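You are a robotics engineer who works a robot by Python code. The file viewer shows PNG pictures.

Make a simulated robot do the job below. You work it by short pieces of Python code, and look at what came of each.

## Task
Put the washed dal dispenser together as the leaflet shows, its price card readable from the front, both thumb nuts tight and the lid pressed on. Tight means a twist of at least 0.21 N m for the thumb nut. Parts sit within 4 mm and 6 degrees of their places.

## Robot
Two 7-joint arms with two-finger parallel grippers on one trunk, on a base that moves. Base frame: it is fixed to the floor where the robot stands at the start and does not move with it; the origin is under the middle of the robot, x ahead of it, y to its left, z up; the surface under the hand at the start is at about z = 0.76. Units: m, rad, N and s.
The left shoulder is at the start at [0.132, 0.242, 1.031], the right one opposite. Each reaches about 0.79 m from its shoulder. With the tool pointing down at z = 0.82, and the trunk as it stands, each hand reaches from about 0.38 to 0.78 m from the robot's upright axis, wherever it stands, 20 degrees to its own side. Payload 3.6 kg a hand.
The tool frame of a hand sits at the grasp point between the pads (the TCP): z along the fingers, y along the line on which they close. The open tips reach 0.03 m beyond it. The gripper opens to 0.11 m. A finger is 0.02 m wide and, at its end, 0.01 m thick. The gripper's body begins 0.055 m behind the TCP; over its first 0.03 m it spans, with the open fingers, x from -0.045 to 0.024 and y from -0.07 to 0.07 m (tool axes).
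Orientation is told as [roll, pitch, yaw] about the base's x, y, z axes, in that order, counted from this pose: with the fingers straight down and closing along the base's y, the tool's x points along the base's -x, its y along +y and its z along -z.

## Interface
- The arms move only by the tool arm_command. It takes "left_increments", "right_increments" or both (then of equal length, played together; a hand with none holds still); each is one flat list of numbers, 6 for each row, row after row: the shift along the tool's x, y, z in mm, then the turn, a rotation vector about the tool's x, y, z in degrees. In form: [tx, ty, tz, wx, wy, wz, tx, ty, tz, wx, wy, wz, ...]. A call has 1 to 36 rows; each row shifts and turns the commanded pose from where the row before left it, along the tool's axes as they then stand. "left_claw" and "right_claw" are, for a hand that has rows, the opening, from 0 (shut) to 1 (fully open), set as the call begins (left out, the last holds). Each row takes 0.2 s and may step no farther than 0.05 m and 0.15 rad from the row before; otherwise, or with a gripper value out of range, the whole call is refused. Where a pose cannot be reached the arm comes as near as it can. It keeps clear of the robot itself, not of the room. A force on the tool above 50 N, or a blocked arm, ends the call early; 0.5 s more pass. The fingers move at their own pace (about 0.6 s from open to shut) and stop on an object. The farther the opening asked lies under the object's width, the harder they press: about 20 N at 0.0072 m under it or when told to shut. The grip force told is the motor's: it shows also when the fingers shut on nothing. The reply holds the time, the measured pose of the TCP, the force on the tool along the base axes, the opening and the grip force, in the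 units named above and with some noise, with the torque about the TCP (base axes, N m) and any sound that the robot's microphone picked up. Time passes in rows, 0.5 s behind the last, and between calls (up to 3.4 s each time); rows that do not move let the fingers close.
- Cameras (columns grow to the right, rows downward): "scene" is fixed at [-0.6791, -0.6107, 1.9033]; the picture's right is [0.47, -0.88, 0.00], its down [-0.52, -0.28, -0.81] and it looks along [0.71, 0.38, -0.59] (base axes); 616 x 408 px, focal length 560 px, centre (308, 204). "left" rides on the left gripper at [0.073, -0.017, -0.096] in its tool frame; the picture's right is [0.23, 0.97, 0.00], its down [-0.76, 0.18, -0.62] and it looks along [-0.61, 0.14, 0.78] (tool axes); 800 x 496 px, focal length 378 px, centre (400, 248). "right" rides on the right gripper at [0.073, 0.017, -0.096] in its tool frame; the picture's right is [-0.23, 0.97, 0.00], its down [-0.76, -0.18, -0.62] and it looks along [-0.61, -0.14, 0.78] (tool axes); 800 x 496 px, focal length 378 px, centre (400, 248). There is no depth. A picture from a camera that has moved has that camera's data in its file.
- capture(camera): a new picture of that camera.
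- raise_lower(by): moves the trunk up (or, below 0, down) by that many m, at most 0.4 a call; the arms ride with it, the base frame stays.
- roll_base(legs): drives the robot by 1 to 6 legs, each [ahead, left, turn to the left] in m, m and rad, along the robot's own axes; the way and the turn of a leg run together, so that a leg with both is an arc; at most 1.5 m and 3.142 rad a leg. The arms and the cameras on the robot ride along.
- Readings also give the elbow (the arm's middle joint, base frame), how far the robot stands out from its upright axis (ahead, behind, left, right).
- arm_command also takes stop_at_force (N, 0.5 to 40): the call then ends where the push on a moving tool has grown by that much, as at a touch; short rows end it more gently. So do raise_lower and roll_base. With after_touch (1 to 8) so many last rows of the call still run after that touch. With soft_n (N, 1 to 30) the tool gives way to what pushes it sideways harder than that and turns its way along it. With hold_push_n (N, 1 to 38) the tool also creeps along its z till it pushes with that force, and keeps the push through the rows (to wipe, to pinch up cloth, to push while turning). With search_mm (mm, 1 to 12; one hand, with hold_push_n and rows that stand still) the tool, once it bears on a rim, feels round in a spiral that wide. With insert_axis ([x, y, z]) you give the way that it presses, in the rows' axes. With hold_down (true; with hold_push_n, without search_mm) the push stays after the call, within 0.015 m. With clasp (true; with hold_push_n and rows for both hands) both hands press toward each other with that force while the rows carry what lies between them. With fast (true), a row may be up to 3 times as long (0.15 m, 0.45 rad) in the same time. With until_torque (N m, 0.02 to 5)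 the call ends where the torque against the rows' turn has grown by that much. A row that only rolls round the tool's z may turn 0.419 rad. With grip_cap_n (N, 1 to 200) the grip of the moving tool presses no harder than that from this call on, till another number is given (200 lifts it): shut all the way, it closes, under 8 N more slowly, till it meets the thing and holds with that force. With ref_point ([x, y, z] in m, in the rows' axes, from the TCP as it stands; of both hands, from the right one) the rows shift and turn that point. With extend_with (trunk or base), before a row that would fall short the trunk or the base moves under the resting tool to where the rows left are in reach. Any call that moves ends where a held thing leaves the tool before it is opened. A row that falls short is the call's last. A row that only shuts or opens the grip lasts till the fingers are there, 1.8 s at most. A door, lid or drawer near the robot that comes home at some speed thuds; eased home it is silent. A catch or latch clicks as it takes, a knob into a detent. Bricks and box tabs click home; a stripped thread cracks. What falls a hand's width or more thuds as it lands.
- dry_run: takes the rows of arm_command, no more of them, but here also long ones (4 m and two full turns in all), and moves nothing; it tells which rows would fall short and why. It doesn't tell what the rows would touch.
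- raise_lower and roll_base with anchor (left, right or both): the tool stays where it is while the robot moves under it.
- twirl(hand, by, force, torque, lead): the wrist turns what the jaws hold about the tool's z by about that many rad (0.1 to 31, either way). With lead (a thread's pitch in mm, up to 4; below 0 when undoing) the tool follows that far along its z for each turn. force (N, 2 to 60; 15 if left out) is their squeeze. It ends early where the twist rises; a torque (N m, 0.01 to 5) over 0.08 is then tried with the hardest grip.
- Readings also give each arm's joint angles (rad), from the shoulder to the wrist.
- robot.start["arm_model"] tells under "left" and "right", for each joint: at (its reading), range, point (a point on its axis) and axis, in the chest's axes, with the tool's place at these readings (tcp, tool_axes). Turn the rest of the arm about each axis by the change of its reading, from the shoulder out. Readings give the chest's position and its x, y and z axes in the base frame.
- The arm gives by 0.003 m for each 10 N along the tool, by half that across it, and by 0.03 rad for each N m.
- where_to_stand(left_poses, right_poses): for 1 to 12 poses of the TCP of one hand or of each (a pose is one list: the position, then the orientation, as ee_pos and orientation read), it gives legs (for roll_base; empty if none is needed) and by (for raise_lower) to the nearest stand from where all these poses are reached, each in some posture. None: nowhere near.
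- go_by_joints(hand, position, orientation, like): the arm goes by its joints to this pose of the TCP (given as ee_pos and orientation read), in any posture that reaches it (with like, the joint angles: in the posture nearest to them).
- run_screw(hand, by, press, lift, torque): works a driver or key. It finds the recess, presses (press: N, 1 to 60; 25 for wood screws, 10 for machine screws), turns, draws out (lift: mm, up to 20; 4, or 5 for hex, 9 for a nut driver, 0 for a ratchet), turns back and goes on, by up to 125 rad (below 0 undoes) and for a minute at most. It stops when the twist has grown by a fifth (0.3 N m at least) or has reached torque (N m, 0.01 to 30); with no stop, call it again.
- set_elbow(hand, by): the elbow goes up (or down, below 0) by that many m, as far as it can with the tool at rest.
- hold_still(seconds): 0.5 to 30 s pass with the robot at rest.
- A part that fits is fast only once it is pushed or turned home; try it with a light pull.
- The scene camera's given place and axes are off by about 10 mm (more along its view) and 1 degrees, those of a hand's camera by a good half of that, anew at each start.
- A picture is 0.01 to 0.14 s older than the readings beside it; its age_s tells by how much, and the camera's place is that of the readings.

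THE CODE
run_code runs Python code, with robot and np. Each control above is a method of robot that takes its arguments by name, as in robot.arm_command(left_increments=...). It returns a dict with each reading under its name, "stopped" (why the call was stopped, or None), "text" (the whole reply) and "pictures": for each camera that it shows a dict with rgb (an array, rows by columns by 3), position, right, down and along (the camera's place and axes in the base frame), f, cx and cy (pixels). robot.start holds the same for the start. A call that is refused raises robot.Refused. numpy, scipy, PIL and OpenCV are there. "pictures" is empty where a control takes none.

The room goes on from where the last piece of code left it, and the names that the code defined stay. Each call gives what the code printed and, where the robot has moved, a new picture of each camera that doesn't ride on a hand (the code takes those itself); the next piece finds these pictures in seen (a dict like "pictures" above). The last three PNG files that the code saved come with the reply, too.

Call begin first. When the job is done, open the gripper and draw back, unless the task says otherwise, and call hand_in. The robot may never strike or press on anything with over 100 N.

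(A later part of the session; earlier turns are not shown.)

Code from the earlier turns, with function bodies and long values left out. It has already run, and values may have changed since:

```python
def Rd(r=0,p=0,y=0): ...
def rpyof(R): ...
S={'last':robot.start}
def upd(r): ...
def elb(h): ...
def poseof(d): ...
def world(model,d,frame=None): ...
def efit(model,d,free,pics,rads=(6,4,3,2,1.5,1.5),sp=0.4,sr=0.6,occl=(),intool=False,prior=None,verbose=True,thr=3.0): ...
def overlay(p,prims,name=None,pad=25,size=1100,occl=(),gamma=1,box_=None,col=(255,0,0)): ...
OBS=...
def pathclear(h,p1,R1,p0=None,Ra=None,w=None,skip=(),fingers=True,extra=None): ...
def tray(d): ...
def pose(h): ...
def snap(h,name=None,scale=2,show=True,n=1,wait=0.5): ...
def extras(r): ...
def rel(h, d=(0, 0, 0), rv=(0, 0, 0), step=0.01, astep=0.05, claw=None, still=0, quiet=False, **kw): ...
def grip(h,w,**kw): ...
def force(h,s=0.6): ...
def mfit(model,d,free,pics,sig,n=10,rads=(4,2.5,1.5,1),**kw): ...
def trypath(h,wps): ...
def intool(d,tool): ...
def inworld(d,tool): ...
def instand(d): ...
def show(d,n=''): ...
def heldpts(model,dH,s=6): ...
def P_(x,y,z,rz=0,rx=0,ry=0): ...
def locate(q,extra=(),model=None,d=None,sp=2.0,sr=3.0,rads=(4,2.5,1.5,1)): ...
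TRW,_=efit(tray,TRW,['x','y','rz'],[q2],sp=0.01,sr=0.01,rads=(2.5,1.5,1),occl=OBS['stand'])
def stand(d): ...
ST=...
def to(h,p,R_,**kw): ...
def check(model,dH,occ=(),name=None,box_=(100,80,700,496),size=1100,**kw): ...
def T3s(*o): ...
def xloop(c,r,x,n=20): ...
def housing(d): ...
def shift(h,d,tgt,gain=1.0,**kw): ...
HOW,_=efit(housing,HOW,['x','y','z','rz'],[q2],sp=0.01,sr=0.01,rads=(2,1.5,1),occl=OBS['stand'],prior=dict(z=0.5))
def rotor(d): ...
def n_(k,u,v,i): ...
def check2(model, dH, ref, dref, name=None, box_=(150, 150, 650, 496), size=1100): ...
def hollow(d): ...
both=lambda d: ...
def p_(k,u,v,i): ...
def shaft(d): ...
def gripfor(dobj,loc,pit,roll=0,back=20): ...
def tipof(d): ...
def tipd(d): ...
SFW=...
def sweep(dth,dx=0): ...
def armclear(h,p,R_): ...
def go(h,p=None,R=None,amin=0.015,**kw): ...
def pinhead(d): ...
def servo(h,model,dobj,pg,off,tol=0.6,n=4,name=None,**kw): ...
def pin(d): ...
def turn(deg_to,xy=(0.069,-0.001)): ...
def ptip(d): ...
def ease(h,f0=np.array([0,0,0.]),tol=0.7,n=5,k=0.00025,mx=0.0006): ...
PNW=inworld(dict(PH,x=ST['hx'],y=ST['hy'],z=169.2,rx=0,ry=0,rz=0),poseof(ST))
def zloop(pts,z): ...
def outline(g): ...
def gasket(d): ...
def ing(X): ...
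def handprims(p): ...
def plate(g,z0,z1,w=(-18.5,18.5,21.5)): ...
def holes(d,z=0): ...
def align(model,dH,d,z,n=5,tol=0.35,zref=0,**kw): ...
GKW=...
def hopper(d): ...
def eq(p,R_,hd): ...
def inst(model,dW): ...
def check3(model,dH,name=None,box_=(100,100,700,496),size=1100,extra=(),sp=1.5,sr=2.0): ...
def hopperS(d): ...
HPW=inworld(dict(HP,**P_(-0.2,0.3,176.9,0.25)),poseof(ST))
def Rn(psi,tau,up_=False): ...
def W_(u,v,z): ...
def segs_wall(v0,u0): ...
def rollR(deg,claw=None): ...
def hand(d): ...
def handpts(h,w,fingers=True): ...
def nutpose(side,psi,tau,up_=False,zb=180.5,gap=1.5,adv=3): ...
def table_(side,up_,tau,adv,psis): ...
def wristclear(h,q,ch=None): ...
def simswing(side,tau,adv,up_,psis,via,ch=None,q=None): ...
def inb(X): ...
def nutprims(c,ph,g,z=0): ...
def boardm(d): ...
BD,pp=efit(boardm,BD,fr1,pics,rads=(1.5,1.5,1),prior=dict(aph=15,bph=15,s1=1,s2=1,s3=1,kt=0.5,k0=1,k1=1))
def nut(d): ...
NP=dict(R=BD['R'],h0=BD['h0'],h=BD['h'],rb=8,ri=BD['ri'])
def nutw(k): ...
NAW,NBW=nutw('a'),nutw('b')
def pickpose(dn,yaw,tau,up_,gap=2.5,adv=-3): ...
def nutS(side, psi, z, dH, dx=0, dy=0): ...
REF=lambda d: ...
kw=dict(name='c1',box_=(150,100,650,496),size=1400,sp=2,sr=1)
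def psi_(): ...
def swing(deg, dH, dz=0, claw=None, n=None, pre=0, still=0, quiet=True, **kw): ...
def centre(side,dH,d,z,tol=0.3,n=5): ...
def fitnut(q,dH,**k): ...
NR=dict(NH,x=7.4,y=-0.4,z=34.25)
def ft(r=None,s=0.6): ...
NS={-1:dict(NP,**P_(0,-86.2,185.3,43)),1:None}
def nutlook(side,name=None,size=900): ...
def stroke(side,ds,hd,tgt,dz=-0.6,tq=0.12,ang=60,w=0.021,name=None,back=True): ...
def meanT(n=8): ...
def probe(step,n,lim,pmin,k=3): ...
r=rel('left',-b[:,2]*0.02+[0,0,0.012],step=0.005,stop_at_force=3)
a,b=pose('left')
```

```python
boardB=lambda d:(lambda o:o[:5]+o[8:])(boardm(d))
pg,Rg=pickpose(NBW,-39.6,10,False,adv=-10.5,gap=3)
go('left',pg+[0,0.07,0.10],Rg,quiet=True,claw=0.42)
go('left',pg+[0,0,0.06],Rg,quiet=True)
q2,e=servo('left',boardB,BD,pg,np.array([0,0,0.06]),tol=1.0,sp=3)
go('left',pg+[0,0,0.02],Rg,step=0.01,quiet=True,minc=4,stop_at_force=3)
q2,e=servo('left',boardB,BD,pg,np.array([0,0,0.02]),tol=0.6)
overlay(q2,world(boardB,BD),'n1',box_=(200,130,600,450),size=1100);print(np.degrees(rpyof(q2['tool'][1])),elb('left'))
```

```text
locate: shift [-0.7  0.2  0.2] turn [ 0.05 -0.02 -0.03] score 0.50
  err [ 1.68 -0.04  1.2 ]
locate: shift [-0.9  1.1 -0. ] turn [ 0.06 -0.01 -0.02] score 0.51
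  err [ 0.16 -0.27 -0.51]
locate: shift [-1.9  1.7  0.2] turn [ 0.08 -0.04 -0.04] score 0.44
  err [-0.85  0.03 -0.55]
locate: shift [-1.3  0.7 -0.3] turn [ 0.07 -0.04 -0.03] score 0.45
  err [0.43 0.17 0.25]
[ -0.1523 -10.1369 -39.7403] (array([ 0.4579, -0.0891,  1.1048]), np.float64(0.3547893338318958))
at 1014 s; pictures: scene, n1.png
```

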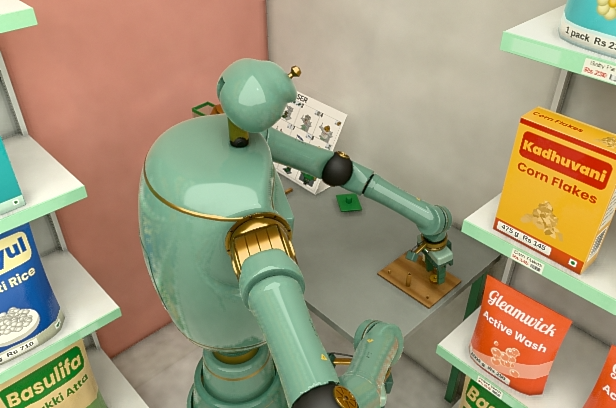

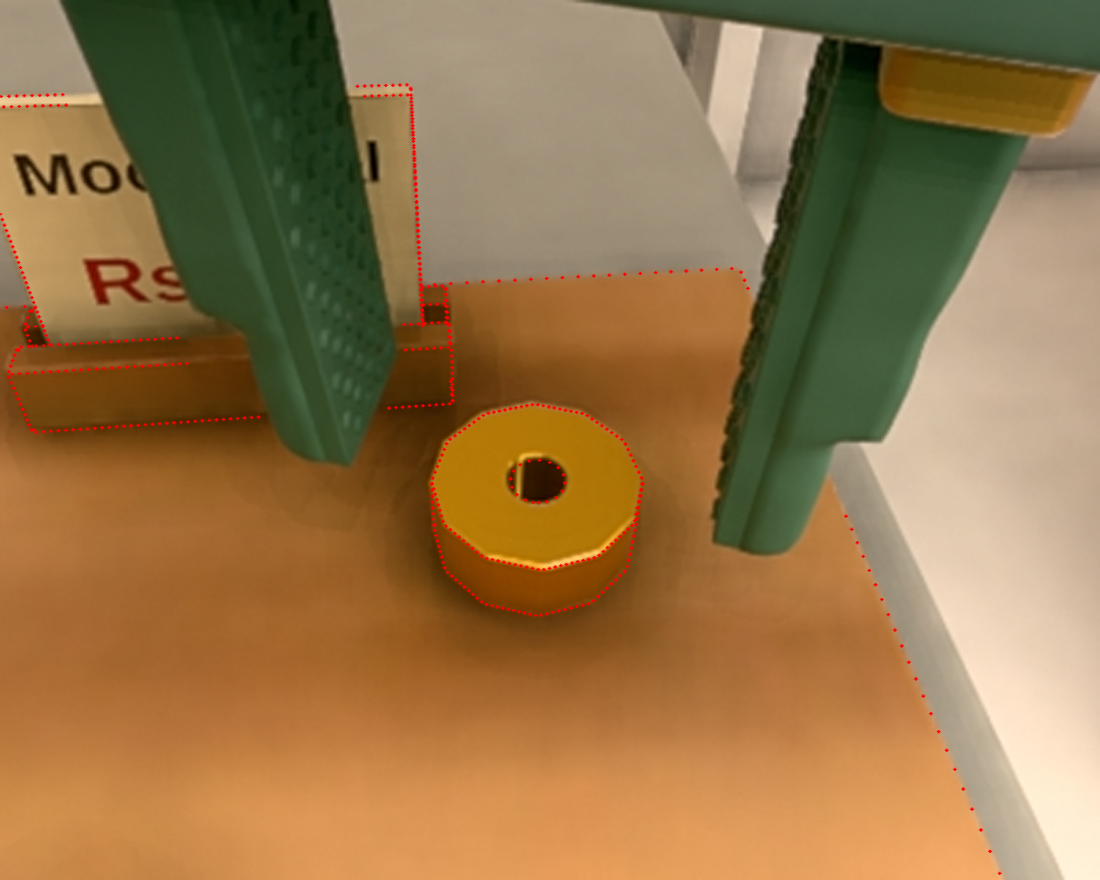

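```python
r=to('left',pg,Rg,step=0.003,stop_at_force=2.5,still=1);assert not r['stopped']
q2,e=servo('left',boardB,BD,pg,np.zeros(3),tol=0.5)
assert np.abs(e).max()<1.5
grip('left',0.032,quiet=True)
r=grip('left',0.021);assert 0.026<r['left_grip_width']<0.031
r=rel('left',(0,0,0.014),step=0.002,stop_at_force=5,still=1);assert not r['stopped']
rel('left',(0,0,0.02),step=0.006,still=1,quiet=True)
q=snap('left',n=3)
NH0=intool(NBW,q2['tool']);show(NH0,'expected')
NH,_=mfit(nut,NH0,['x','y','z','rx','ry','rz'],[q],dict(x=0.5,y=0.5,z=0.5),n=5,intool=True,rads=(3,2,1.5,1),prior=dict(x=1,y=1,z=1,rx=1,ry=2,rz=1))
show(inworld(NH,q['tool']),'world')
overlay(q,world(nut,NH,q['tool']),'n1',box_=(280,150,560,400),size=900)
```

```text
left t 1016.0 pos [0.5172, -0.3827, 0.8026] rpy [ -0.1  -9.9 -39.6] F [0.2, 0.0, 0.6] T [0.02, 0.0, -0.01] w 0.0463 gf 0.1 stopped: None
locate: shift [-1.  -0.  -0.9] turn [ 0.02 -0.06  0.04] score 0.39
  err [ 0.21 -0.1   1.32]
left t 1018.7 pos [0.517, -0.3825, 0.8026] rpy [  0.   -9.9 -39.6] F [-0.7, -0.1, 0.2] T [0.02, 0.01, -0.02] w 0.0293 gf 16.0 stopped: None
left t 1020.7 pos [0.5168, -0.3829, 0.8166] rpy [  0.   -9.9 -39.6] F [-0.4, 0.4, 0.0] T [-0.02, 0.0, 0.01] w 0.0293 gf 16.1 stopped: None
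expected x=-0.29 y=0.04 z=33.52 rx=-177.42 ry=-9.62 rz=164.88
score 0.61 x=-0.89 y=-0.16 z=33.94 rx=-177.18 ry=-9.26 rz=164.42
world x=521.10 y=-389.72 z=803.87 rx=0.16 ry=-0.19 rz=-24.09
at 1023 s; pictures: scene, n1.png
```

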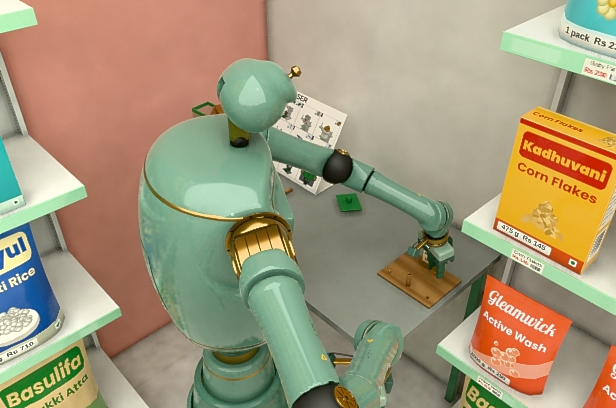

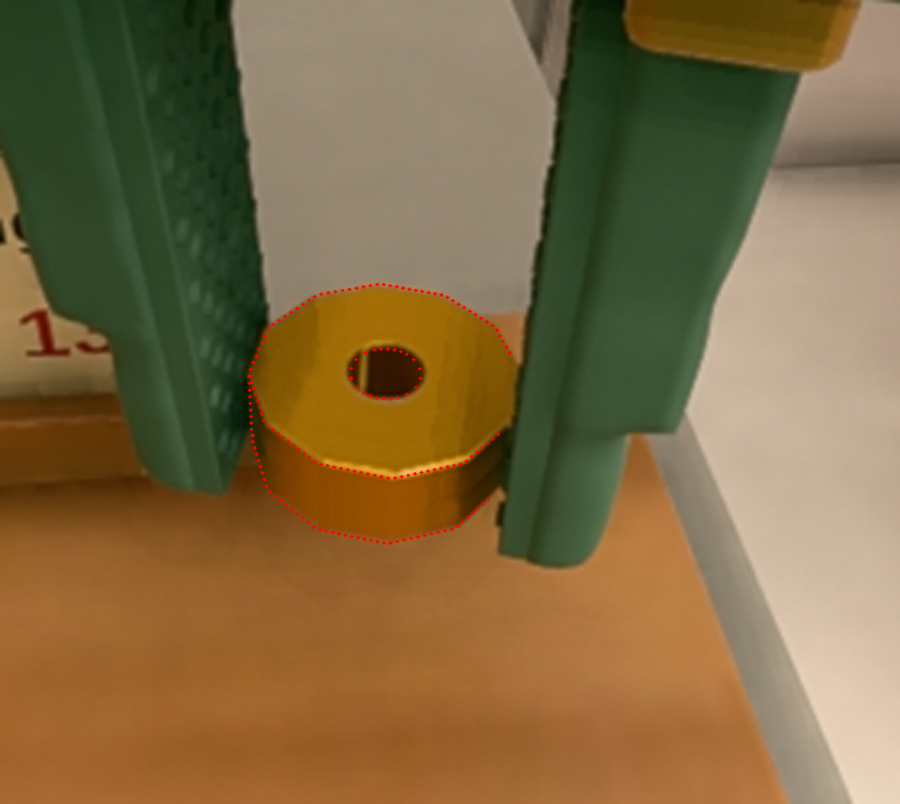

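```python
del OBS['nutB']
hp=heldpts(nut,NH,s=8);NR=dict(NH)
a,b=pose('left')
go('left',a+[0,0.01,0.04],b,held=hp,quiet=True)
go('left',(0.54,-0.27,0.93),b,held=hp,quiet=True)
go('left',(0.57,-0.19,1.05),Rd(0,-10,-70),held=hp,quiet=True)
turn(-12)
r=upd(robot.raise_lower(by=-0.05,anchor='left'));extras(r);print(r['stopped'],pose('left')[0],pose('right')[0],r['chest position'],r['left_joint angles'])
W=[nutS(1,-40,240,NH,dx=-130,dy=-100),nutS(1,-60,215,NH,dx=-110,dy=0),nutS(1,-70,215,NH,dx=-40,dy=5),nutS(1,-75,215,NH)]
p0,R0_=pose('left')
for p,R_ in W:
    m=pathclear('left',p,R_,p0,R0_,extra=hp);print(sorted([(v[0],k,v[1]) for k,v in m.items()])[:3]);p0,R0_=p,R_
trypath('left',W+[nutS(1,-58,203,NH),nutS(1,-118,203,NH)])
for ps in (-52,-58,-64,-75,-90,-105,-112,-118,-124):
    p,R_=nutS(1,ps,181,NH);m=pathclear('left',p,R_,p,R_,w=0.039,fingers=False);print(ps,m['hopper'],m['shelves'])
```

```text
{'left': (np.float64(0.256), np.float64(0.221), np.float64(0.145)), 'right': (np.float64(0.175), np.float64(0.139), np.float64(0.121))}
[0.0654, -0.0011, -0.207] None [0.5866 0.1444 1.051 ] (array([0.4172, 0.4102, 1.2065]), np.float64(0.3186181339822125)) (array([ 0.0286, -0.5584,  1.2371]), np.float64(0.3406950233244993))
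None [0.5876 0.1418 1.0519] [ 0.2081 -0.3876  0.8694] [0.1136, -0.0103, 1.2084] [1.548, 0.955, -1.274, 1.963, 2.11, -1.983, 1.246]
[(9.7, 'hopper', [-18.0, 56.0, -55.0]), (36.3, 'shaft', [5.0, 25.0, 30.0]), (49.8, 'nutR', [-8.0, 4.0, 35.0])]
[(32.9, 'shaft', [-8.0, 4.0, 35.0]), (34.3, 'hopper', [-24.0, 56.0, -55.0]), (46.1, 'shelves', [100.0, 0.0, -128.0])]
[(13.5, 'hopper', [-46.0, -18.0, -61.0]), (19.2, 'stand', [0.0, 25.0, 30.0]), (25.2, 'shelves', [100.0, 0.0, -128.0])]
[(9.0, 'hopper', [-46.0, -18.0, -61.0]), (15.5, 'stand', [-8.0, 2.0, 35.0]), (23.2, 'shelves', [100.0, 0.0, -128.0])]
[0.481 0.463 1.033] ok True min clear 0.146 margin 0.39 elbow [0.177 0.534 1.238] [ 1.37  1.9  -1.3   1.94  2.26 -1.65 -0.21]
[0.527 0.556 1.008] ok True min clear 0.144 margin 0.52 elbow [0.236 0.531 1.216] [ 1.41  1.71 -1.37  1.4   2.34 -1.77 -0.85]
[0.597 0.544 1.008] ok True min clear 0.164 margin 0.52 elbow [0.314 0.507 1.196] [ 1.46  1.44 -1.31  1.09  2.33 -1.93 -0.98]
[0.635 0.529 1.008] ok True min clear 0.222 margin 0.55 elbow [0.357 0.482 1.19 ] [ 1.5   1.27 -1.29  0.9   2.3  -2.   -1.07]
[0.633 0.529 0.996] ok True min clear 0.229 margin 0.57 elbow [0.343 0.491 1.189] [ 1.46  1.33 -1.32  0.98  2.27 -1.86 -0.81]
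[0.64  0.527 0.996] ok True min clear 0.233 margin 0.57 elbow [0.387 0.458 1.182] [ 1.48  1.15 -1.25  0.73  2.26 -2.15 -1.78]
-52 (5.3, [-24.0, -50.0, -55.0]) (48.8, [100.0, 0.0, -128.0])
-58 (8.2, [-46.0, -18.0, -61.0]) (40.4, [100.0, 0.0, -128.0])
-64 (8.4, [-46.0, -18.0, -61.0]) (33.2, [100.0, 0.0, -128.0])
-75 (9.6, [-46.0, -18.0, -61.0]) (23.2, [100.0, 0.0, -128.0])
-90 (13.0, [-46.0, 18.0, -61.0]) (16.6, [100.0, 0.0, -128.0])
-105 (9.2, [-46.0, 18.0, -61.0]) (11.6, [100.0, -38.0, -128.0])
-112 (8.2, [-46.0, 18.0, -61.0]) (11.0, [100.0, -38.0, -128.0])
-118 (7.7, [-46.0, 18.0, -61.0]) (12.0, [100.0, -38.0, -128.0])
-124 (6.8, [-24.0, 50.0, -55.0]) (14.5, [100.0, -38.0, -128.0])
at 1030 s; pictures: scene
```

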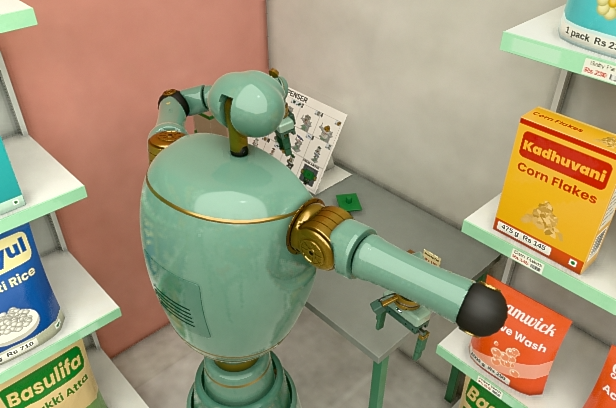

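```python
go('left',*nutS(1,-35,260,NH,dx=-130,dy=-260),held=hp,quiet=True)
go('left',*W[0],held=hp,quiet=True)
go('left',*W[1],held=hp,quiet=True)
d,q2=check3(nut,NH,sp=3,sr=1)
go('left',*W[2],held=hp,step=0.01,stop_at_force=2.5)
d,q2=check3(nut,NH,**kw)
```

```text
locate: shift [ 0.2  0.6 -1.6] turn [ 0.03 -0.07  0.04] score 0.37
seen x=-110.14 y=85.50 z=215.28 rx=0.37 ry=-0.12 rz=-44.39
left t 1047.0 pos [0.5973, 0.543, 1.0091] rpy [ -0.5  -9.7 -84.1] F [-0.1, -0.4, -0.4] T [-0.03, 0.02, 0.01] w 0.0293 gf 16.1 stopped: None
   elbow [0.3116 0.5075 1.1945] 0.2 q [1.534, 1.443, -1.393, 1.103, 2.342, -1.927, -0.979]
locate: shift [0.4 0.6 1.8] turn [0.11 0.06 0.01] score 0.37
seen x=-38.67 y=90.13 z=216.90 rx=-0.22 ry=0.03 rz=-55.08
at 1047 s; pictures: scene, c1.png
```

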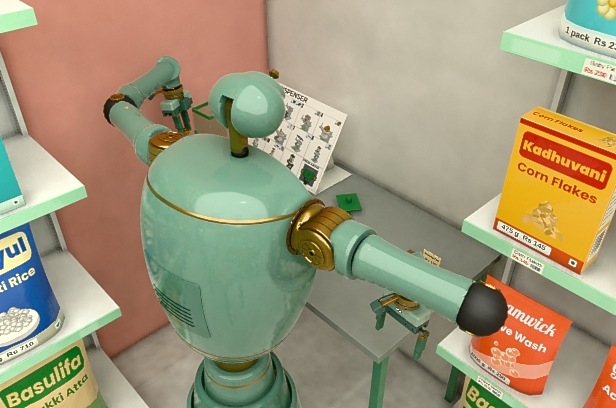

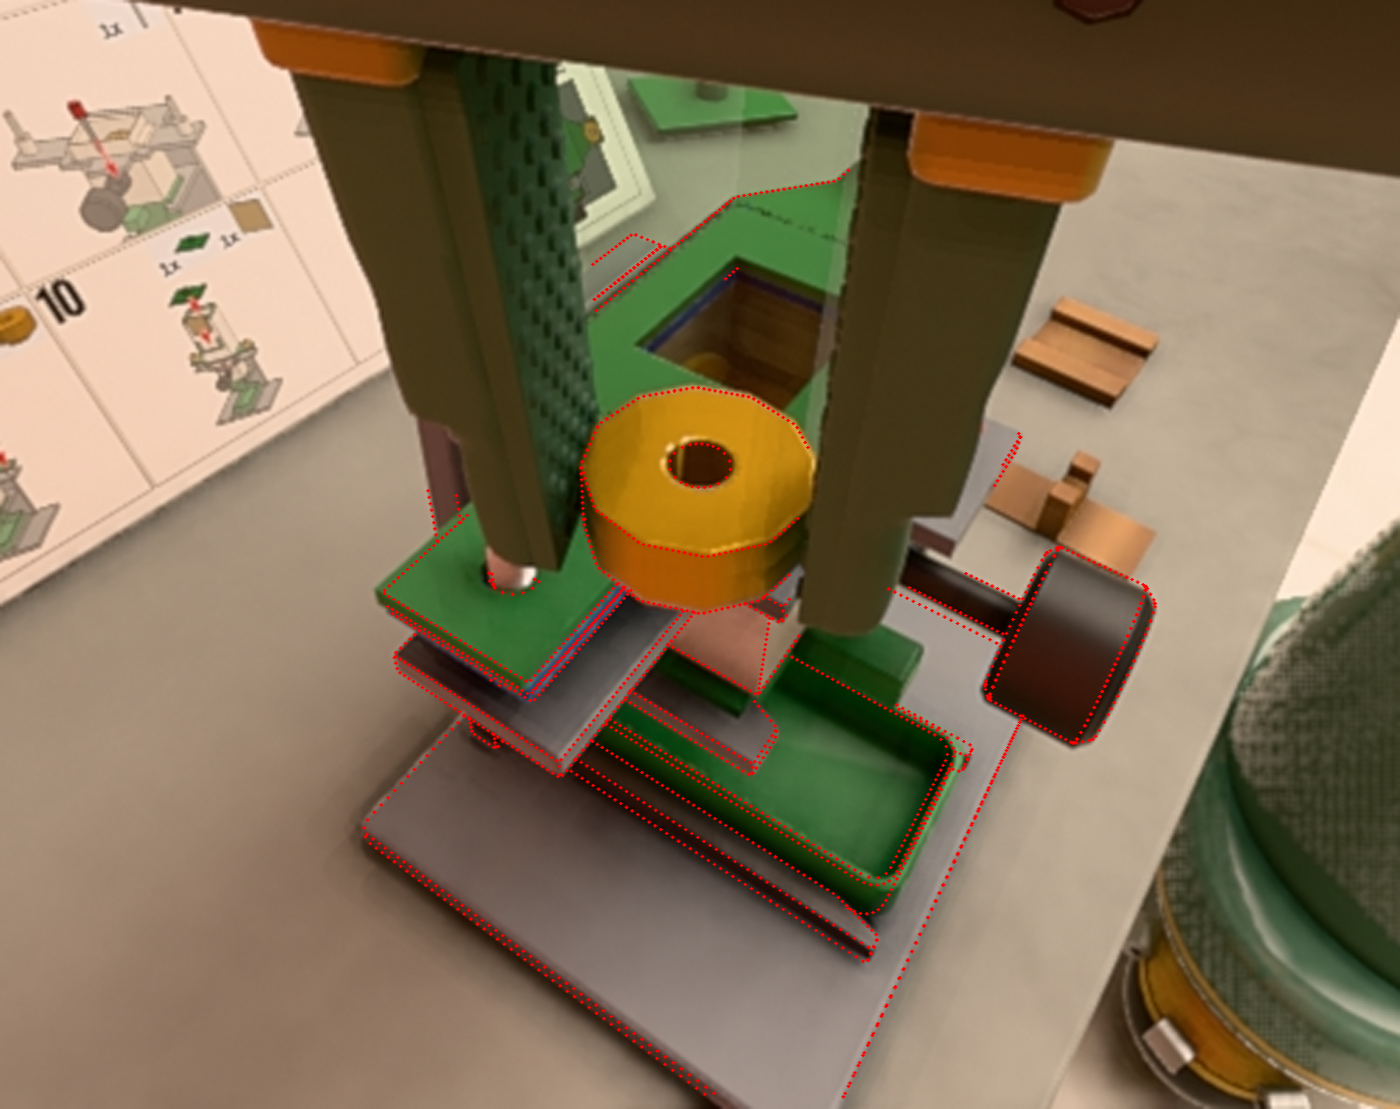

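```python
go('left',*nutS(1,-72,214,NH),held=hp,step=0.006,stop_at_force=2.5,minc=6)
d,q2=check3(nut,NH,sp=2,sr=1)
shift('left',d,(0,86.2,204),stop_at_force=2.5)
d,q2=check3(nut,NH,sp=2,sr=1)
for tg in (-90,-105,-118):
    r=swing(tg-psi_(),NH,stop_at_force=2,still=1,quiet=False,n=6);assert not r['stopped']
    d,q2=check3(nut,NH,**dict(kw,name='c0',size=1000))
r=swing(60,NH,stop_at_force=2,still=1,quiet=False,n=15);assert not r['stopped']
d,q2=check3(nut,NH,**dict(kw,size=1000))
```

```text
left t 1049.5 pos [0.6346, 0.5312, 1.0056] rpy [ -0.1  -9.7 -86. ] F [-0.1, -0.6, -0.3] T [0.0, 0.02, -0.02] w 0.0293 gf 16.1 stopped: None
   elbow [0.3545 0.4849 1.1928] 0.242 q [1.552, 1.292, -1.403, 0.915, 2.318, -1.932, -1.047]
locate: shift [-0.4  2.3  0.8] turn [0.05 0.02 0.04] score 0.36
seen x=-0.71 y=88.40 z=212.86 rx=0.13 ry=-0.03 rz=-56.59
locate: shift [-0.6  0.9  1. ] turn [0.03 0.02 0.07] score 0.34
seen x=0.35 y=86.40 z=204.57 rx=0.13 ry=-0.04 rz=-56.64
left t 1053.3 pos [0.6383, 0.5282, 0.9962] rpy [  -0.3  -10.  -104. ] F [0.1, 0.5, 0.0] T [0.03, 0.01, -0.01] w 0.0293 gf 16.4 stopped: None
   q [1.518, 1.227, -1.363, 0.824, 2.318, -2.002, -1.351]
locate: shift [-0.9  0.2  0.1] turn [ 0.06 -0.07  0.13] score 0.29
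seen x=0.29 y=85.48 z=202.98 rx=0.05 ry=-0.10 rz=-74.25
left t 1055.4 pos [0.6375, 0.527, 0.9982] rpy [  -0.2   -9.5 -119.2] F [0.0, -0.5, -0.7] T [-0.02, -0.01, 0.03] w 0.0293 gf 15.9 stopped: None
   q [1.511, 1.196, -1.332, 0.791, 2.3, -2.07, -1.58]
locate: shift [0.4 1.4 1. ] turn [ 0.03 -0.08  0.04] score 0.31
seen x=-0.62 y=85.95 z=204.96 rx=0.12 ry=0.26 rz=-89.53
left t 1057.5 pos [0.6395, 0.526, 0.9954] rpy [  -0.3   -9.7 -132.4] F [0.1, 0.3, -1.7] T [0.02, 0.05, 0.03] w 0.0293 gf 16.1 stopped: None
   q [1.564, 1.164, -1.407, 0.75, 2.316, -2.096, -1.801]
locate: shift [0.8 1.  1.7] turn [-0.06 -0.04  0.11] score 0.25
seen x=0.29 y=84.43 z=204.12 rx=0.07 ry=-0.05 rz=-102.73
left t 1061.7 pos [0.6342, 0.5286, 0.9953] rpy [ -0.4  -9.7 -72.7] F [0.5, 0.4, 0.0] T [0.01, 0.0, 0.02] w 0.0293 gf 15.8 stopped: None
   q [1.541, 1.332, -1.426, 0.991, 2.293, -1.841, -0.829]
locate: shift [0.1 1.2 1.3] turn [0.04 0.02 0.07] score 0.32
seen x=0.24 y=85.94 z=203.48 rx=-0.19 ry=0.12 rz=-43.18
at 1062 s; pictures: scene, c0.png, c1.png
```

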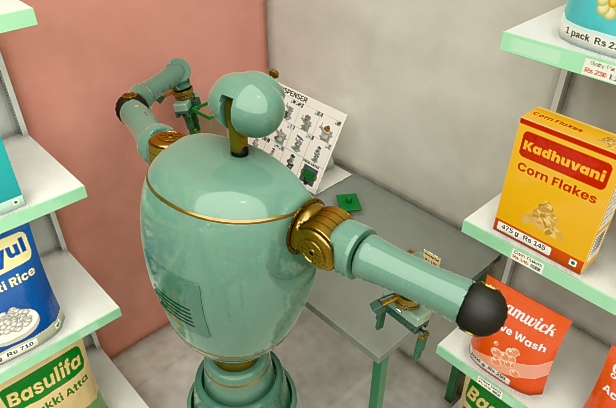

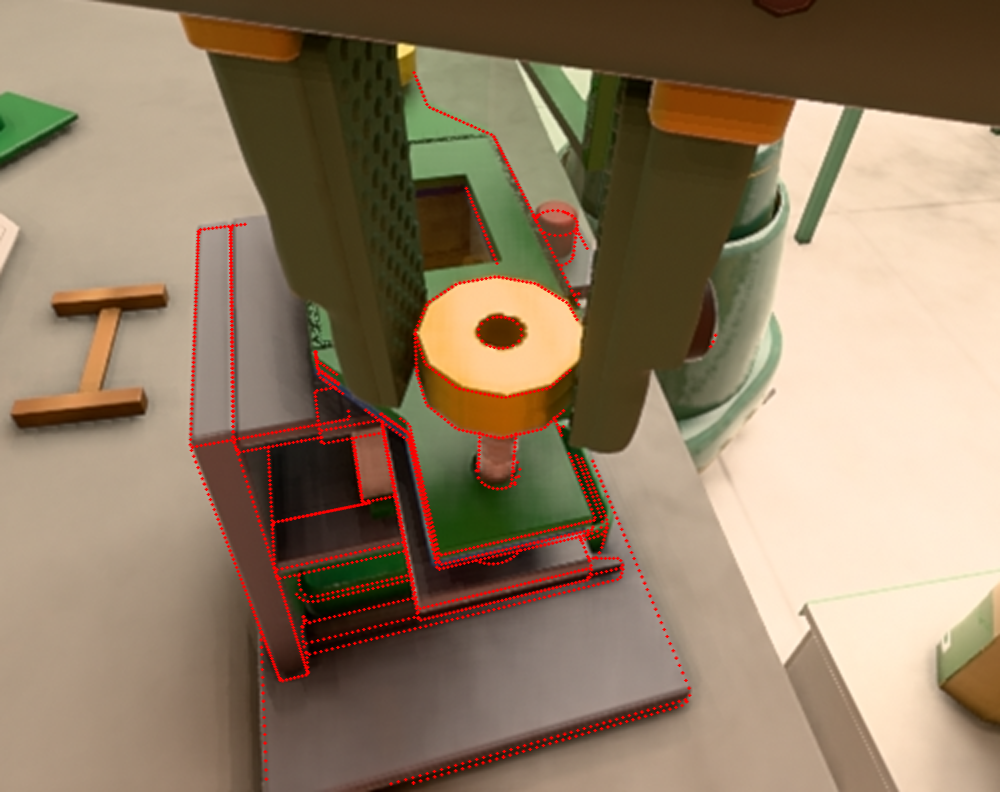

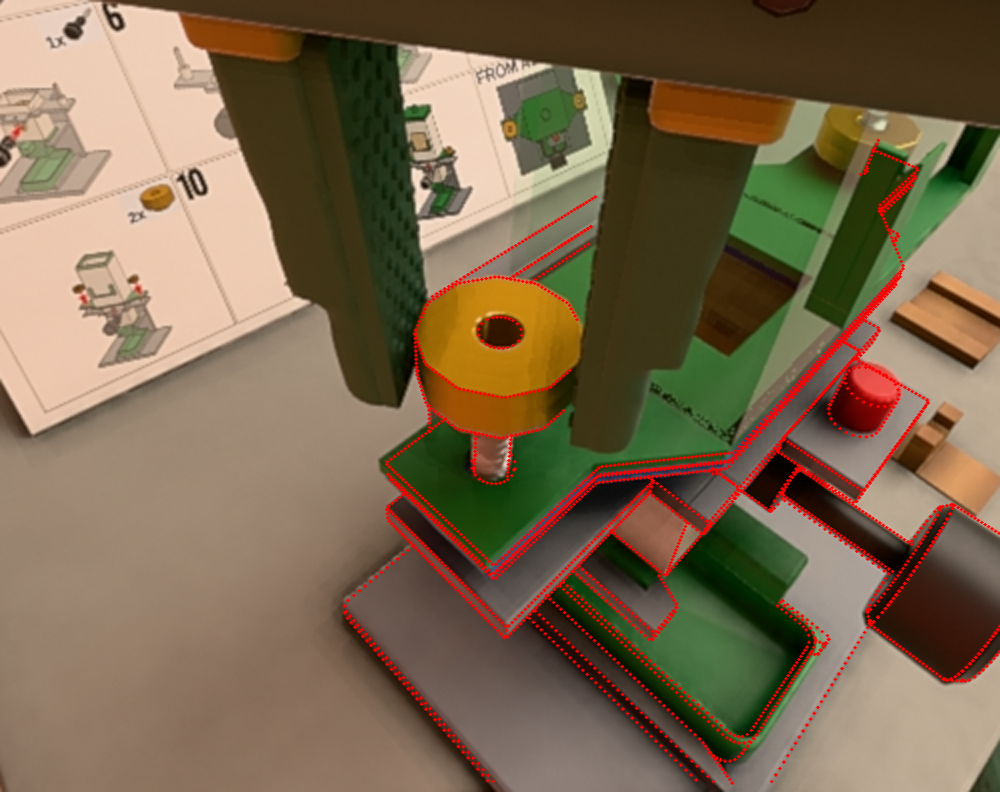

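```python
REF0=lambda d:stand(ST)+inst(housing,HOW)+inst(pin,PNW)+inst(tray,TRW)+inst(shaft,SFW)
qq=locate(q2,world(nut,NH,q2['tool'])+OBS['spout']+world(hopper,HPW),model=REF0,d=ST,sp=2,sr=1)
HP2,_=efit(hopper,HPW,['x','y','z','rz'],[qq],sp=0.01,sr=0.01,rads=(4,3,2,1.5,1),occl=world(nut,NH,qq['tool']),prior=dict(x=1,y=1,z=0.5,rz=1));show(instand(HP2))
HPW=HP2;OBS['hopper']=world(hopperS,HPW)
REF=lambda d:stand(ST)+inst(housing,HOW)+[dict(p_,use=False) for p_ in inst(gasket,GKW) if not p_.get('loop')]+inst(pin,PNW)+inst(tray,TRW)+inst(shaft,SFW)+inst(hopper,HPW)
d,q2=check3(nut,NH,sp=2,sr=1)
d=centre(1,NH,d,202)
f0=force('left');print(f0)
r=rel('left',(0,0,-0.010),step=0.0007,stop_at_force=2.0,still=1)
d,q2=check3(nut,NH,**dict(kw,box_=(280,200,520,400),size=1000));print(force('left')-f0)
```

```text
locate: shift [-0.1  0.   0.2] turn [0.01 0.02 0.07] score 0.35
n 195 med 0.69 x=613.87(0.10) y=439.87(0.17) z=937.55(0.31) rz=-14.18(0.07)
 x=-0.27 y=0.87 z=177.55 rx=0.00 ry=0.00 rz=0.03
locate: shift [0.1 1.2 1.2] turn [ 0.05 -0.    0.06] score 0.33
seen x=0.22 y=85.86 z=203.41 rx=-0.17 ry=0.12 rz=-43.19
locate: shift [-0.9  0.3  0.7] turn [ 0.05 -0.01  0.04] score 0.33
seen x=-0.20 y=86.06 z=202.54 rx=-0.04 ry=0.09 rz=-42.76
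[ 0.16 -0.07 -0.51]
left t 1066.5 pos [0.6327, 0.5283, 0.9915] rpy [ -0.3  -9.6 -72.2] F [2.2, 0.4, -0.2] T [-0.01, -0.06, 0.02] w 0.0293 gf 15.9 stopped: stopped in row 6 (left hand): the force on the tool changed by as much as was asked; the commanded pose now lies on the row's line, as far along as the tool got
   | stopped in row 6 (left hand): the force on the tool changed by as much as was asked; the commanded pose now lies on the row's line, as far along as the tool got
locate: shift [0.2 1.7 0.7] turn [0.05 0.03 0.07] score 0.33
seen x=-0.51 y=86.05 z=199.48 rx=-0.07 ry=0.08 rz=-42.66
[ 1.95 -0.01  0.12]
at 1068 s; pictures: scene, c1.png
```

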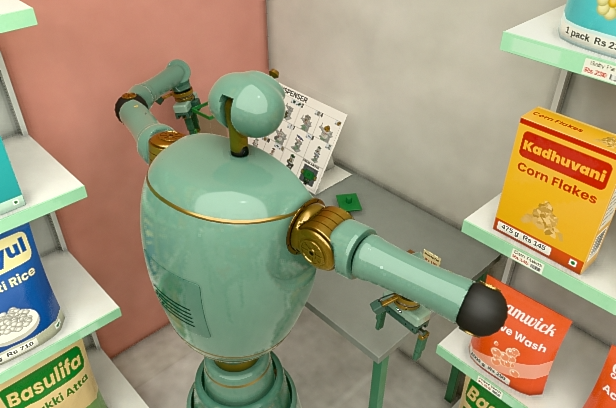

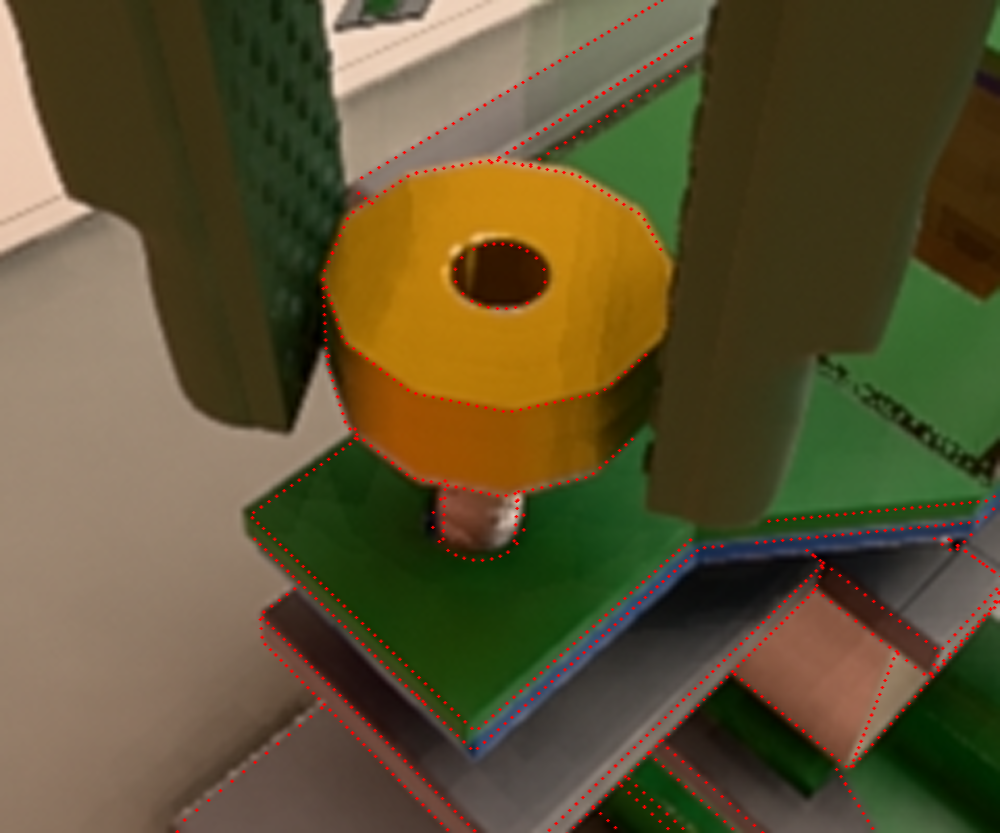

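```python
for i in range(10):
    f=force('left')-f0
    if np.linalg.norm(f[:2])>1.0: ease('left',f0,k=0.00015,mx=0.0005,tol=0.8,n=3)
    r=rel('left',(0,0,-0.002),step=0.0007,stop_at_force=3,still=1,quiet=True)
    d,q2=check3(nut,NH,sp=2,sr=1);f=force('left')-f0;print(f.round(2),r['left_torque'],r['left_grip_width'],r['stopped'])
    if f[2]>1.5: break
overlay(q2,world(REF,ST)+world(nut,NH,q2['tool']),'c1',size=1000,box_=(280,200,520,400))
N2=fitnut(q2,NH);show(instand(inworld(N2,q2['tool'])),'nut')
```

```text
ease 2 [ 0.75 -1.37  0.  ]
locate: shift [-0.5  1.2  1. ] turn [-0.    0.03  0.09] score 0.34
seen x=0.22 y=86.93 z=198.21 rx=-0.17 ry=0.19 rz=-42.69
[-0.2   0.26 -0.36] [-0.01, 0.02, 0.02] 0.0293 None
locate: shift [0.2 0.6 0.5] turn [-0.    0.04  0.08] score 0.34
seen x=0.58 y=86.23 z=195.71 rx=-0.18 ry=0.20 rz=-42.66
[-0.07 -0.13 -0.37] [-0.05, -0.01, -0.03] 0.0293 None
locate: shift [0.1 1.5 0.7] turn [0.01 0.03 0.1 ] score 0.33
seen x=0.77 y=86.58 z=193.68 rx=-0.15 ry=0.18 rz=-42.71
[-1.19  0.16 -0.13] [0.02, 0.03, 0.01] 0.0293 None
ease 0 [-0.43  0.15  0.  ]
locate: shift [-0.2  1.6  0.9] turn [-0.01  0.05  0.08] score 0.35
seen x=0.62 y=86.46 z=191.08 rx=-0.13 ry=0.19 rz=-42.67
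[-0.07  0.22 -0.49] [0.01, 0.04, -0.05] 0.0293 None
locate: shift [0.6 2.2 0.7] turn [0.01 0.04 0.1 ] score 0.34
seen x=0.33 y=85.95 z=190.36 rx=-0.17 ry=0.21 rz=-42.72
[-0.37 -0.06 -0.32] [-0.03, -0.02, -0.02] 0.0293 None
locate: shift [-0.   1.2  1.5] turn [0.02 0.07 0.07] score 0.35
seen x=0.51 y=86.26 z=187.20 rx=-0.17 ry=0.26 rz=-42.70
[-2.08  1.18 -0.34] [0.06, 0.01, -0.03] 0.0293 None
ease 2 [-1.37  0.61  0.  ]
locate: shift [0.1 1.5 1.8] turn [0.05 0.05 0.11] score 0.35
seen x=0.01 y=86.36 z=186.37 rx=-0.14 ry=0.14 rz=-42.65
[-1.29  0.06  1.59] [0.04, 0.05, -0.01] 0.0293 stopped in row 4 (left hand): the force on the tool changed by as much as was asked; the commanded pose now lies on the row's line, as far along as the tool got
n 113 med 0.16 x=0.03(0.30) y=-0.43(0.15) z=32.63(0.38) rx=-176.87(0.47) ry=-8.98(0.38) rz=162.08(1.03)
nut x=-0.81 y=87.18 z=187.50 rx=-0.20 ry=-0.01 rz=-40.33
at 1095 s; pictures: scene, c1.png
```

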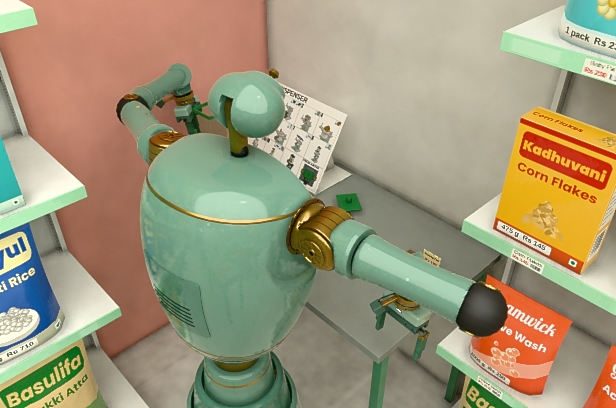

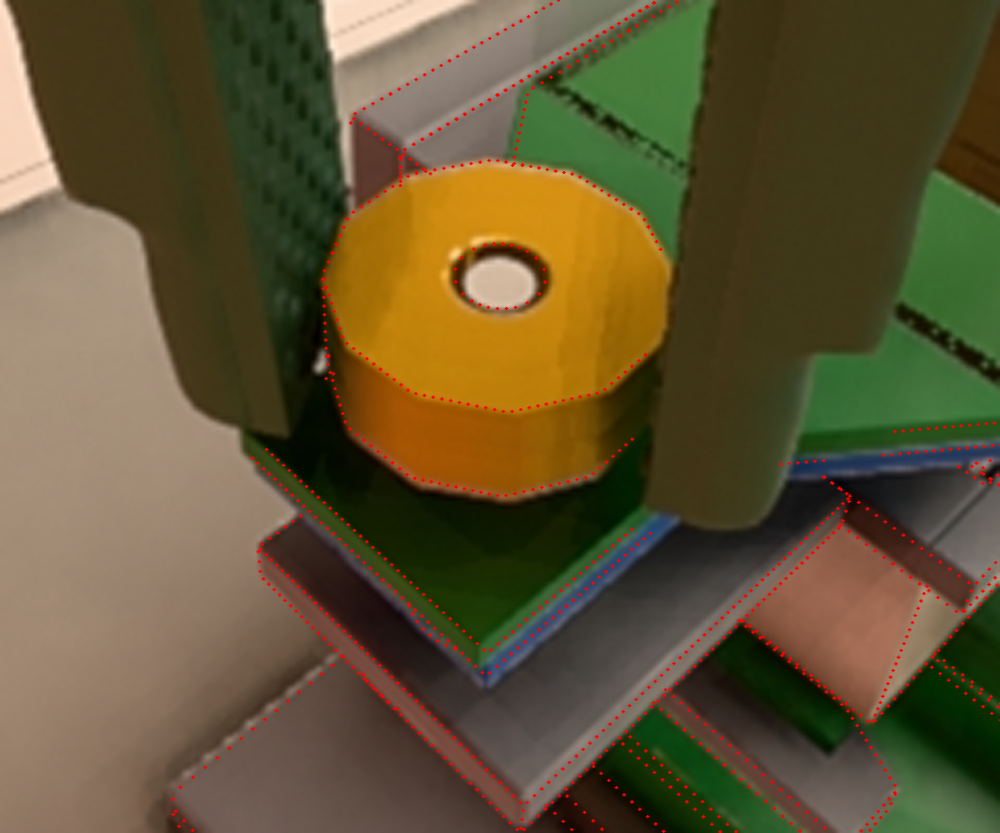

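```python
NR=dict(NH,x=-0.6,y=-0.3,z=33.6)
for i in range(3):
    r=swing(-20,NR,dz=-0.07,still=2,until_torque=0.15,stop_at_force=8)
    print('psi %.1f'%psi_(),r.get('left_mean force'),r['left_torque'],r['left_grip_width'],r['stopped']);extras(r)
    assert not r['stopped']
NS[1]=dict(NP,**P_(0,86.2,186.2,-102))
r=swing(0,NR,claw=0.039,n=1,still=1)
ds,hd,q2=nutlook(1,'c0')
r=swing(60,NR,stop_at_force=3,still=1);print(r['stopped'],r['left_joint angles'])
ds,hd,q2=nutlook(1,'c1');NSTK=1
```

```text
psi -78.3 [-1.24, -0.51, -1.81] [-0.02, -0.03, 0.0] 0.0293 None
psi -98.3 [-1.88, 0.22, -1.43] [0.01, 0.01, 0.03] 0.0293 None
psi -118.3 [-1.74, -0.6, -1.74] [-0.01, -0.03, 0.03] 0.0293 None
locate: shift [-0.   2.1  1.9] turn [ 0.12 -0.11  0.06] score 0.37
  nut x=-0.5 y=86.2 z=186.23 rz=-99 (s 0.53)| hand ref x=0.0 y=87.3 z=187.7 rx=-0.1 ry=0.1 rz=-103 | psi -118.2 shift [-0.   2.1  1.9] turn 0.06
None [1.478, 1.325, -1.407, 0.981, 2.278, -1.787, -0.859]
locate: shift [-0.   0.4  1.7] turn [0.03 0.06 0.09] score 0.37
  nut x=-0.3 y=86.9 z=186.97 rz=-100 (s 0.70)| hand ref x=-0.2 y=86.7 z=186.3 rx=-0.3 ry=0.2 rz=-43 | psi -58.2 shift [-0.   0.4  1.7] turn 0.09
at 1102 s; pictures: scene, c0.png, c1.png
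```

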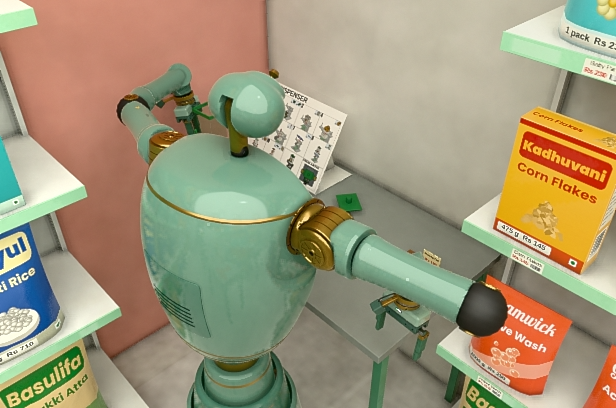

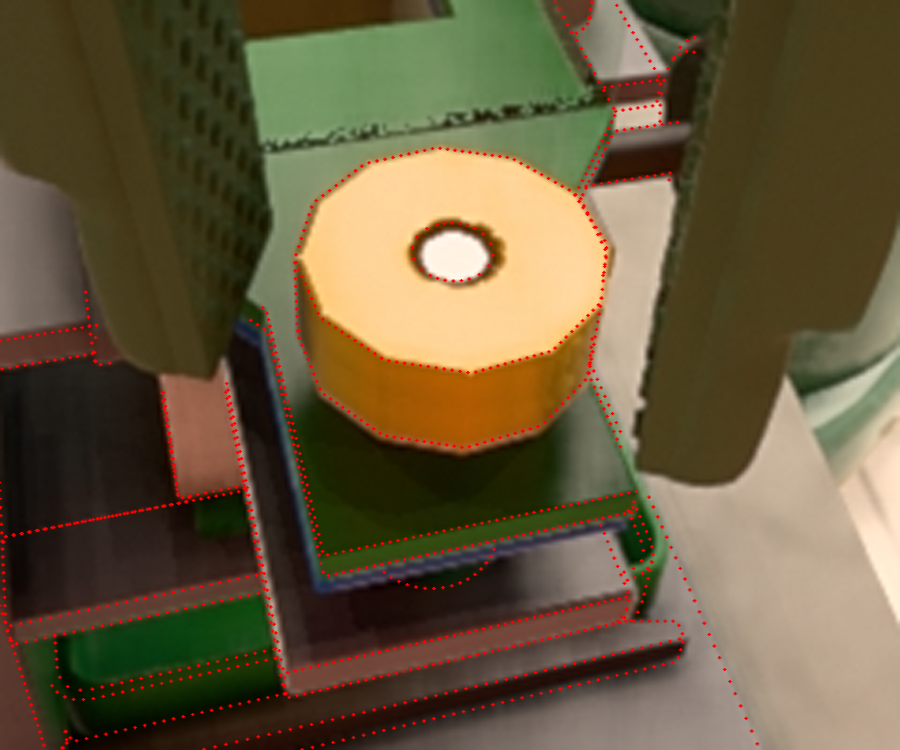

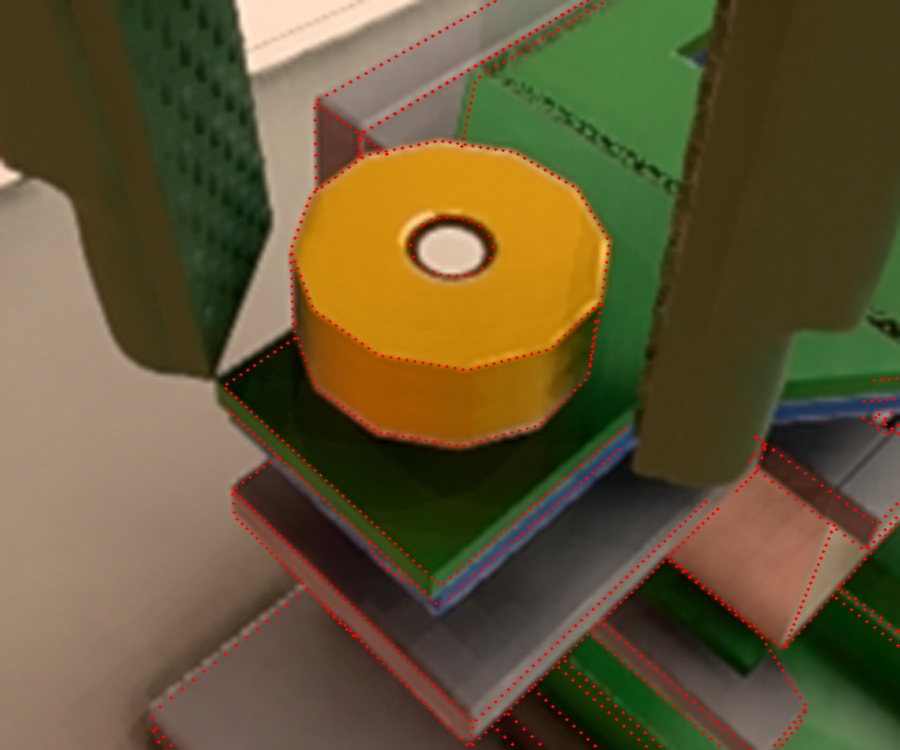

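```python
for i in range(12):
    ds_,hd_,st=stroke(1,dict(ds,z=ds['z']-0.8),hd,(0.0,86.5),dz=-0.2,name='c1' if i==11 else None);NSTK+=1
    if st: break
    ds,hd=ds_,hd_
print(NSTK,S['last']['left_joint angles'],elb('left'))
```

```text
grip w 0.0285 gf 19.4 F [-0.78, -0.16, 0.72] [0.0, 0.01, 0.01]
turned 60.1 F [-1.68, -1.51, 0.0] T [0.01, 0.01, -0.01] w 0.0285 None
  nut x=-0.2 y=86.4 z=185.33 rz=-101 (s 0.74)| hand ref x=0.8 y=86.7 z=185.0 rx=-0.1 ry=0.3 rz=-43 | psi -58.1 shift [0.8 0.7 0.3] turn -0.02
grip w 0.0278 gf 20.0 F [-1.24, 0.18, 0.26] [-0.01, 0.01, -0.05]
turned 60.1 F [2.8, 1.89, 1.68] T [-0.01, -0.02, 0.05] w 0.0271 None
  nut x=-0.3 y=86.9 z=186.60 rz=-98 (s 0.70)| hand ref x=-1.0 y=86.6 z=187.3 rx=-0.2 ry=0.2 rz=-43 | psi -58.3 shift [-0.2  1.5  1.9] turn 0.09
grip w 0.0292 gf 19.5 F [-0.81, -0.09, 0.3] [0.04, -0.01, -0.01]
turned 59.9 F [-1.35, 0.64, 1.38] T [-0.03, 0.04, 0.01] w 0.0292 None
  nut x=-0.2 y=86.4 z=184.95 rz=-97 (s 0.75)| hand ref x=-0.0 y=86.5 z=183.9 rx=-0.3 ry=0.6 rz=-43 | psi -58.4 shift [0.8 0.8 0.5] turn -0.01
grip w 0.0288 gf 19.7 F [-0.26, 0.3, 0.5] [0.07, 0.06, 0.04]
turned 60.0 F [-1.24, 0.79, -0.04] T [0.09, -0.03, -0.04] w 0.0288 None
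  nut x=-0.3 y=86.8 z=186.02 rz=-97 (s 0.69)| hand ref x=0.2 y=86.4 z=186.7 rx=-0.1 ry=0.3 rz=-43 | psi -58.3 shift [-0.7  1.4  1.6] turn 0.07
grip w 0.0273 gf 18.2 F [-0.56, 0.18, 0.43] [0.01, 0.03, -0.01]
turned 60.0 F [-1.55, -0.93, -0.08] T [-0.01, -0.03, 0.0] w 0.0273 None
  nut x=-0.3 y=86.9 z=185.95 rz=-97 (s 0.69)| hand ref x=0.0 y=87.1 z=185.5 rx=-0.3 ry=0.2 rz=-43 | psi -58.4 shift [0.2 0.9 2.1] turn 0.08
grip w 0.0291 gf 20.2 F [0.5, -0.38, 0.42] [-0.01, 0.02, 0.03]
turned 60.0 F [-1.66, 1.95, 2.02] T [-0.03, -0.05, -0.01] w 0.0291 None
  nut x=-0.3 y=86.9 z=185.66 rz=-97 (s 0.69)| hand ref x=0.4 y=85.9 z=184.6 rx=-0.2 ry=0.3 rz=-43 | psi -58.2 shift [0.4 1.2 1. ] turn 0.07
grip w 0.0288 gf 20.0 F [-1.65, -0.49, 0.11] [-0.02, 0.01, 0.01]
turned 60.0 F [-2.09, -1.19, 0.04] T [-0.03, -0.01, 0.02] w 0.0288 None
  nut x=-0.3 y=86.9 z=185.40 rz=-97 (s 0.71)| hand ref x=0.4 y=86.7 z=185.1 rx=-0.2 ry=0.2 rz=-43 | psi -58.3 shift [-0.3  1.   1. ] turn 0.09
grip w 0.0272 gf 17.8 F [0.1, 0.08, 0.48] [-0.02, 0.0, -0.03]
turned 60.1 F [-2.81, -1.5, 0.34] T [0.03, -0.06, 0.01] w 0.0272 None
  nut x=-0.2 y=86.9 z=185.19 rz=-97 (s 0.70)| hand ref x=-0.3 y=87.1 z=185.8 rx=-0.2 ry=0.1 rz=-43 | psi -58.5 shift [0.3 1.5 0.4] turn 0.12
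grip w 0.0289 gf 20.0 F [-1.02, -0.12, 0.17] [-0.01, 0.02, 0.01]
turned 60.0 F [-1.69, -0.38, -0.41] T [-0.02, -0.04, 0.03] w 0.0289 None
  nut x=-0.3 y=86.9 z=185.09 rz=-97 (s 0.72)| hand ref x=0.2 y=86.8 z=184.8 rx=-0.2 ry=0.1 rz=-43 | psi -58.4 shift [-1.   1.2  1. ] turn 0.07
grip w 0.0288 gf 19.5 F [-1.77, -0.3, 0.19] [0.02, -0.02, 0.0]
turned 60.2 F [0.8, 2.29, 0.02] T [0.05, 0.03, 0.0] w 0.0287 None
  nut x=-0.3 y=86.9 z=184.83 rz=-98 (s 0.71)| hand ref x=-0.3 y=86.7 z=184.6 rx=-0.2 ry=-0.0 rz=-43 | psi -58.5 shift [-0.2  1.5  0.8] turn 0.08
grip w 0.0274 gf 17.7 F [-0.15, 0.58, 0.39] [0.01, 0.0, 0.02]
turned 60.2 F [1.89, 2.35, 1.03] T [0.02, 0.05, 0.02] w 0.0273 None
  nut x=-0.2 y=86.5 z=183.35 rz=-98 (s 0.74)| hand ref x=-0.4 y=85.6 z=183.2 rx=-0.1 ry=0.5 rz=-43 | psi -58.6 shift [ 0.8  0.4 -0.2] turn 0.01
grip w 0.0293 gf 20.0 F [-1.44, -0.65, 0.06] [0.02, -0.04, 0.01]
turned 60.0 F [-2.32, -0.85, -0.43] T [0.0, -0.01, -0.02] w 0.0289 None
locate: shift [0.2 1.  1. ] turn [0.02 0.06 0.08] score 0.36
  nut x=-0.3 y=86.9 z=184.37 rz=-97 (s 0.68)| hand ref x=-0.2 y=87.2 z=184.6 rx=-0.1 ry=0.0 rz=-43 | psi -58.5 shift [0.2 1.  1. ] turn 0.08
13 [1.471, 1.326, -1.396, 0.979, 2.276, -1.784, -0.873] (array([0.3454, 0.4926, 1.1845]), np.float64(0.22865131826249757))
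at 1199 s; pictures: scene, c1.png
```

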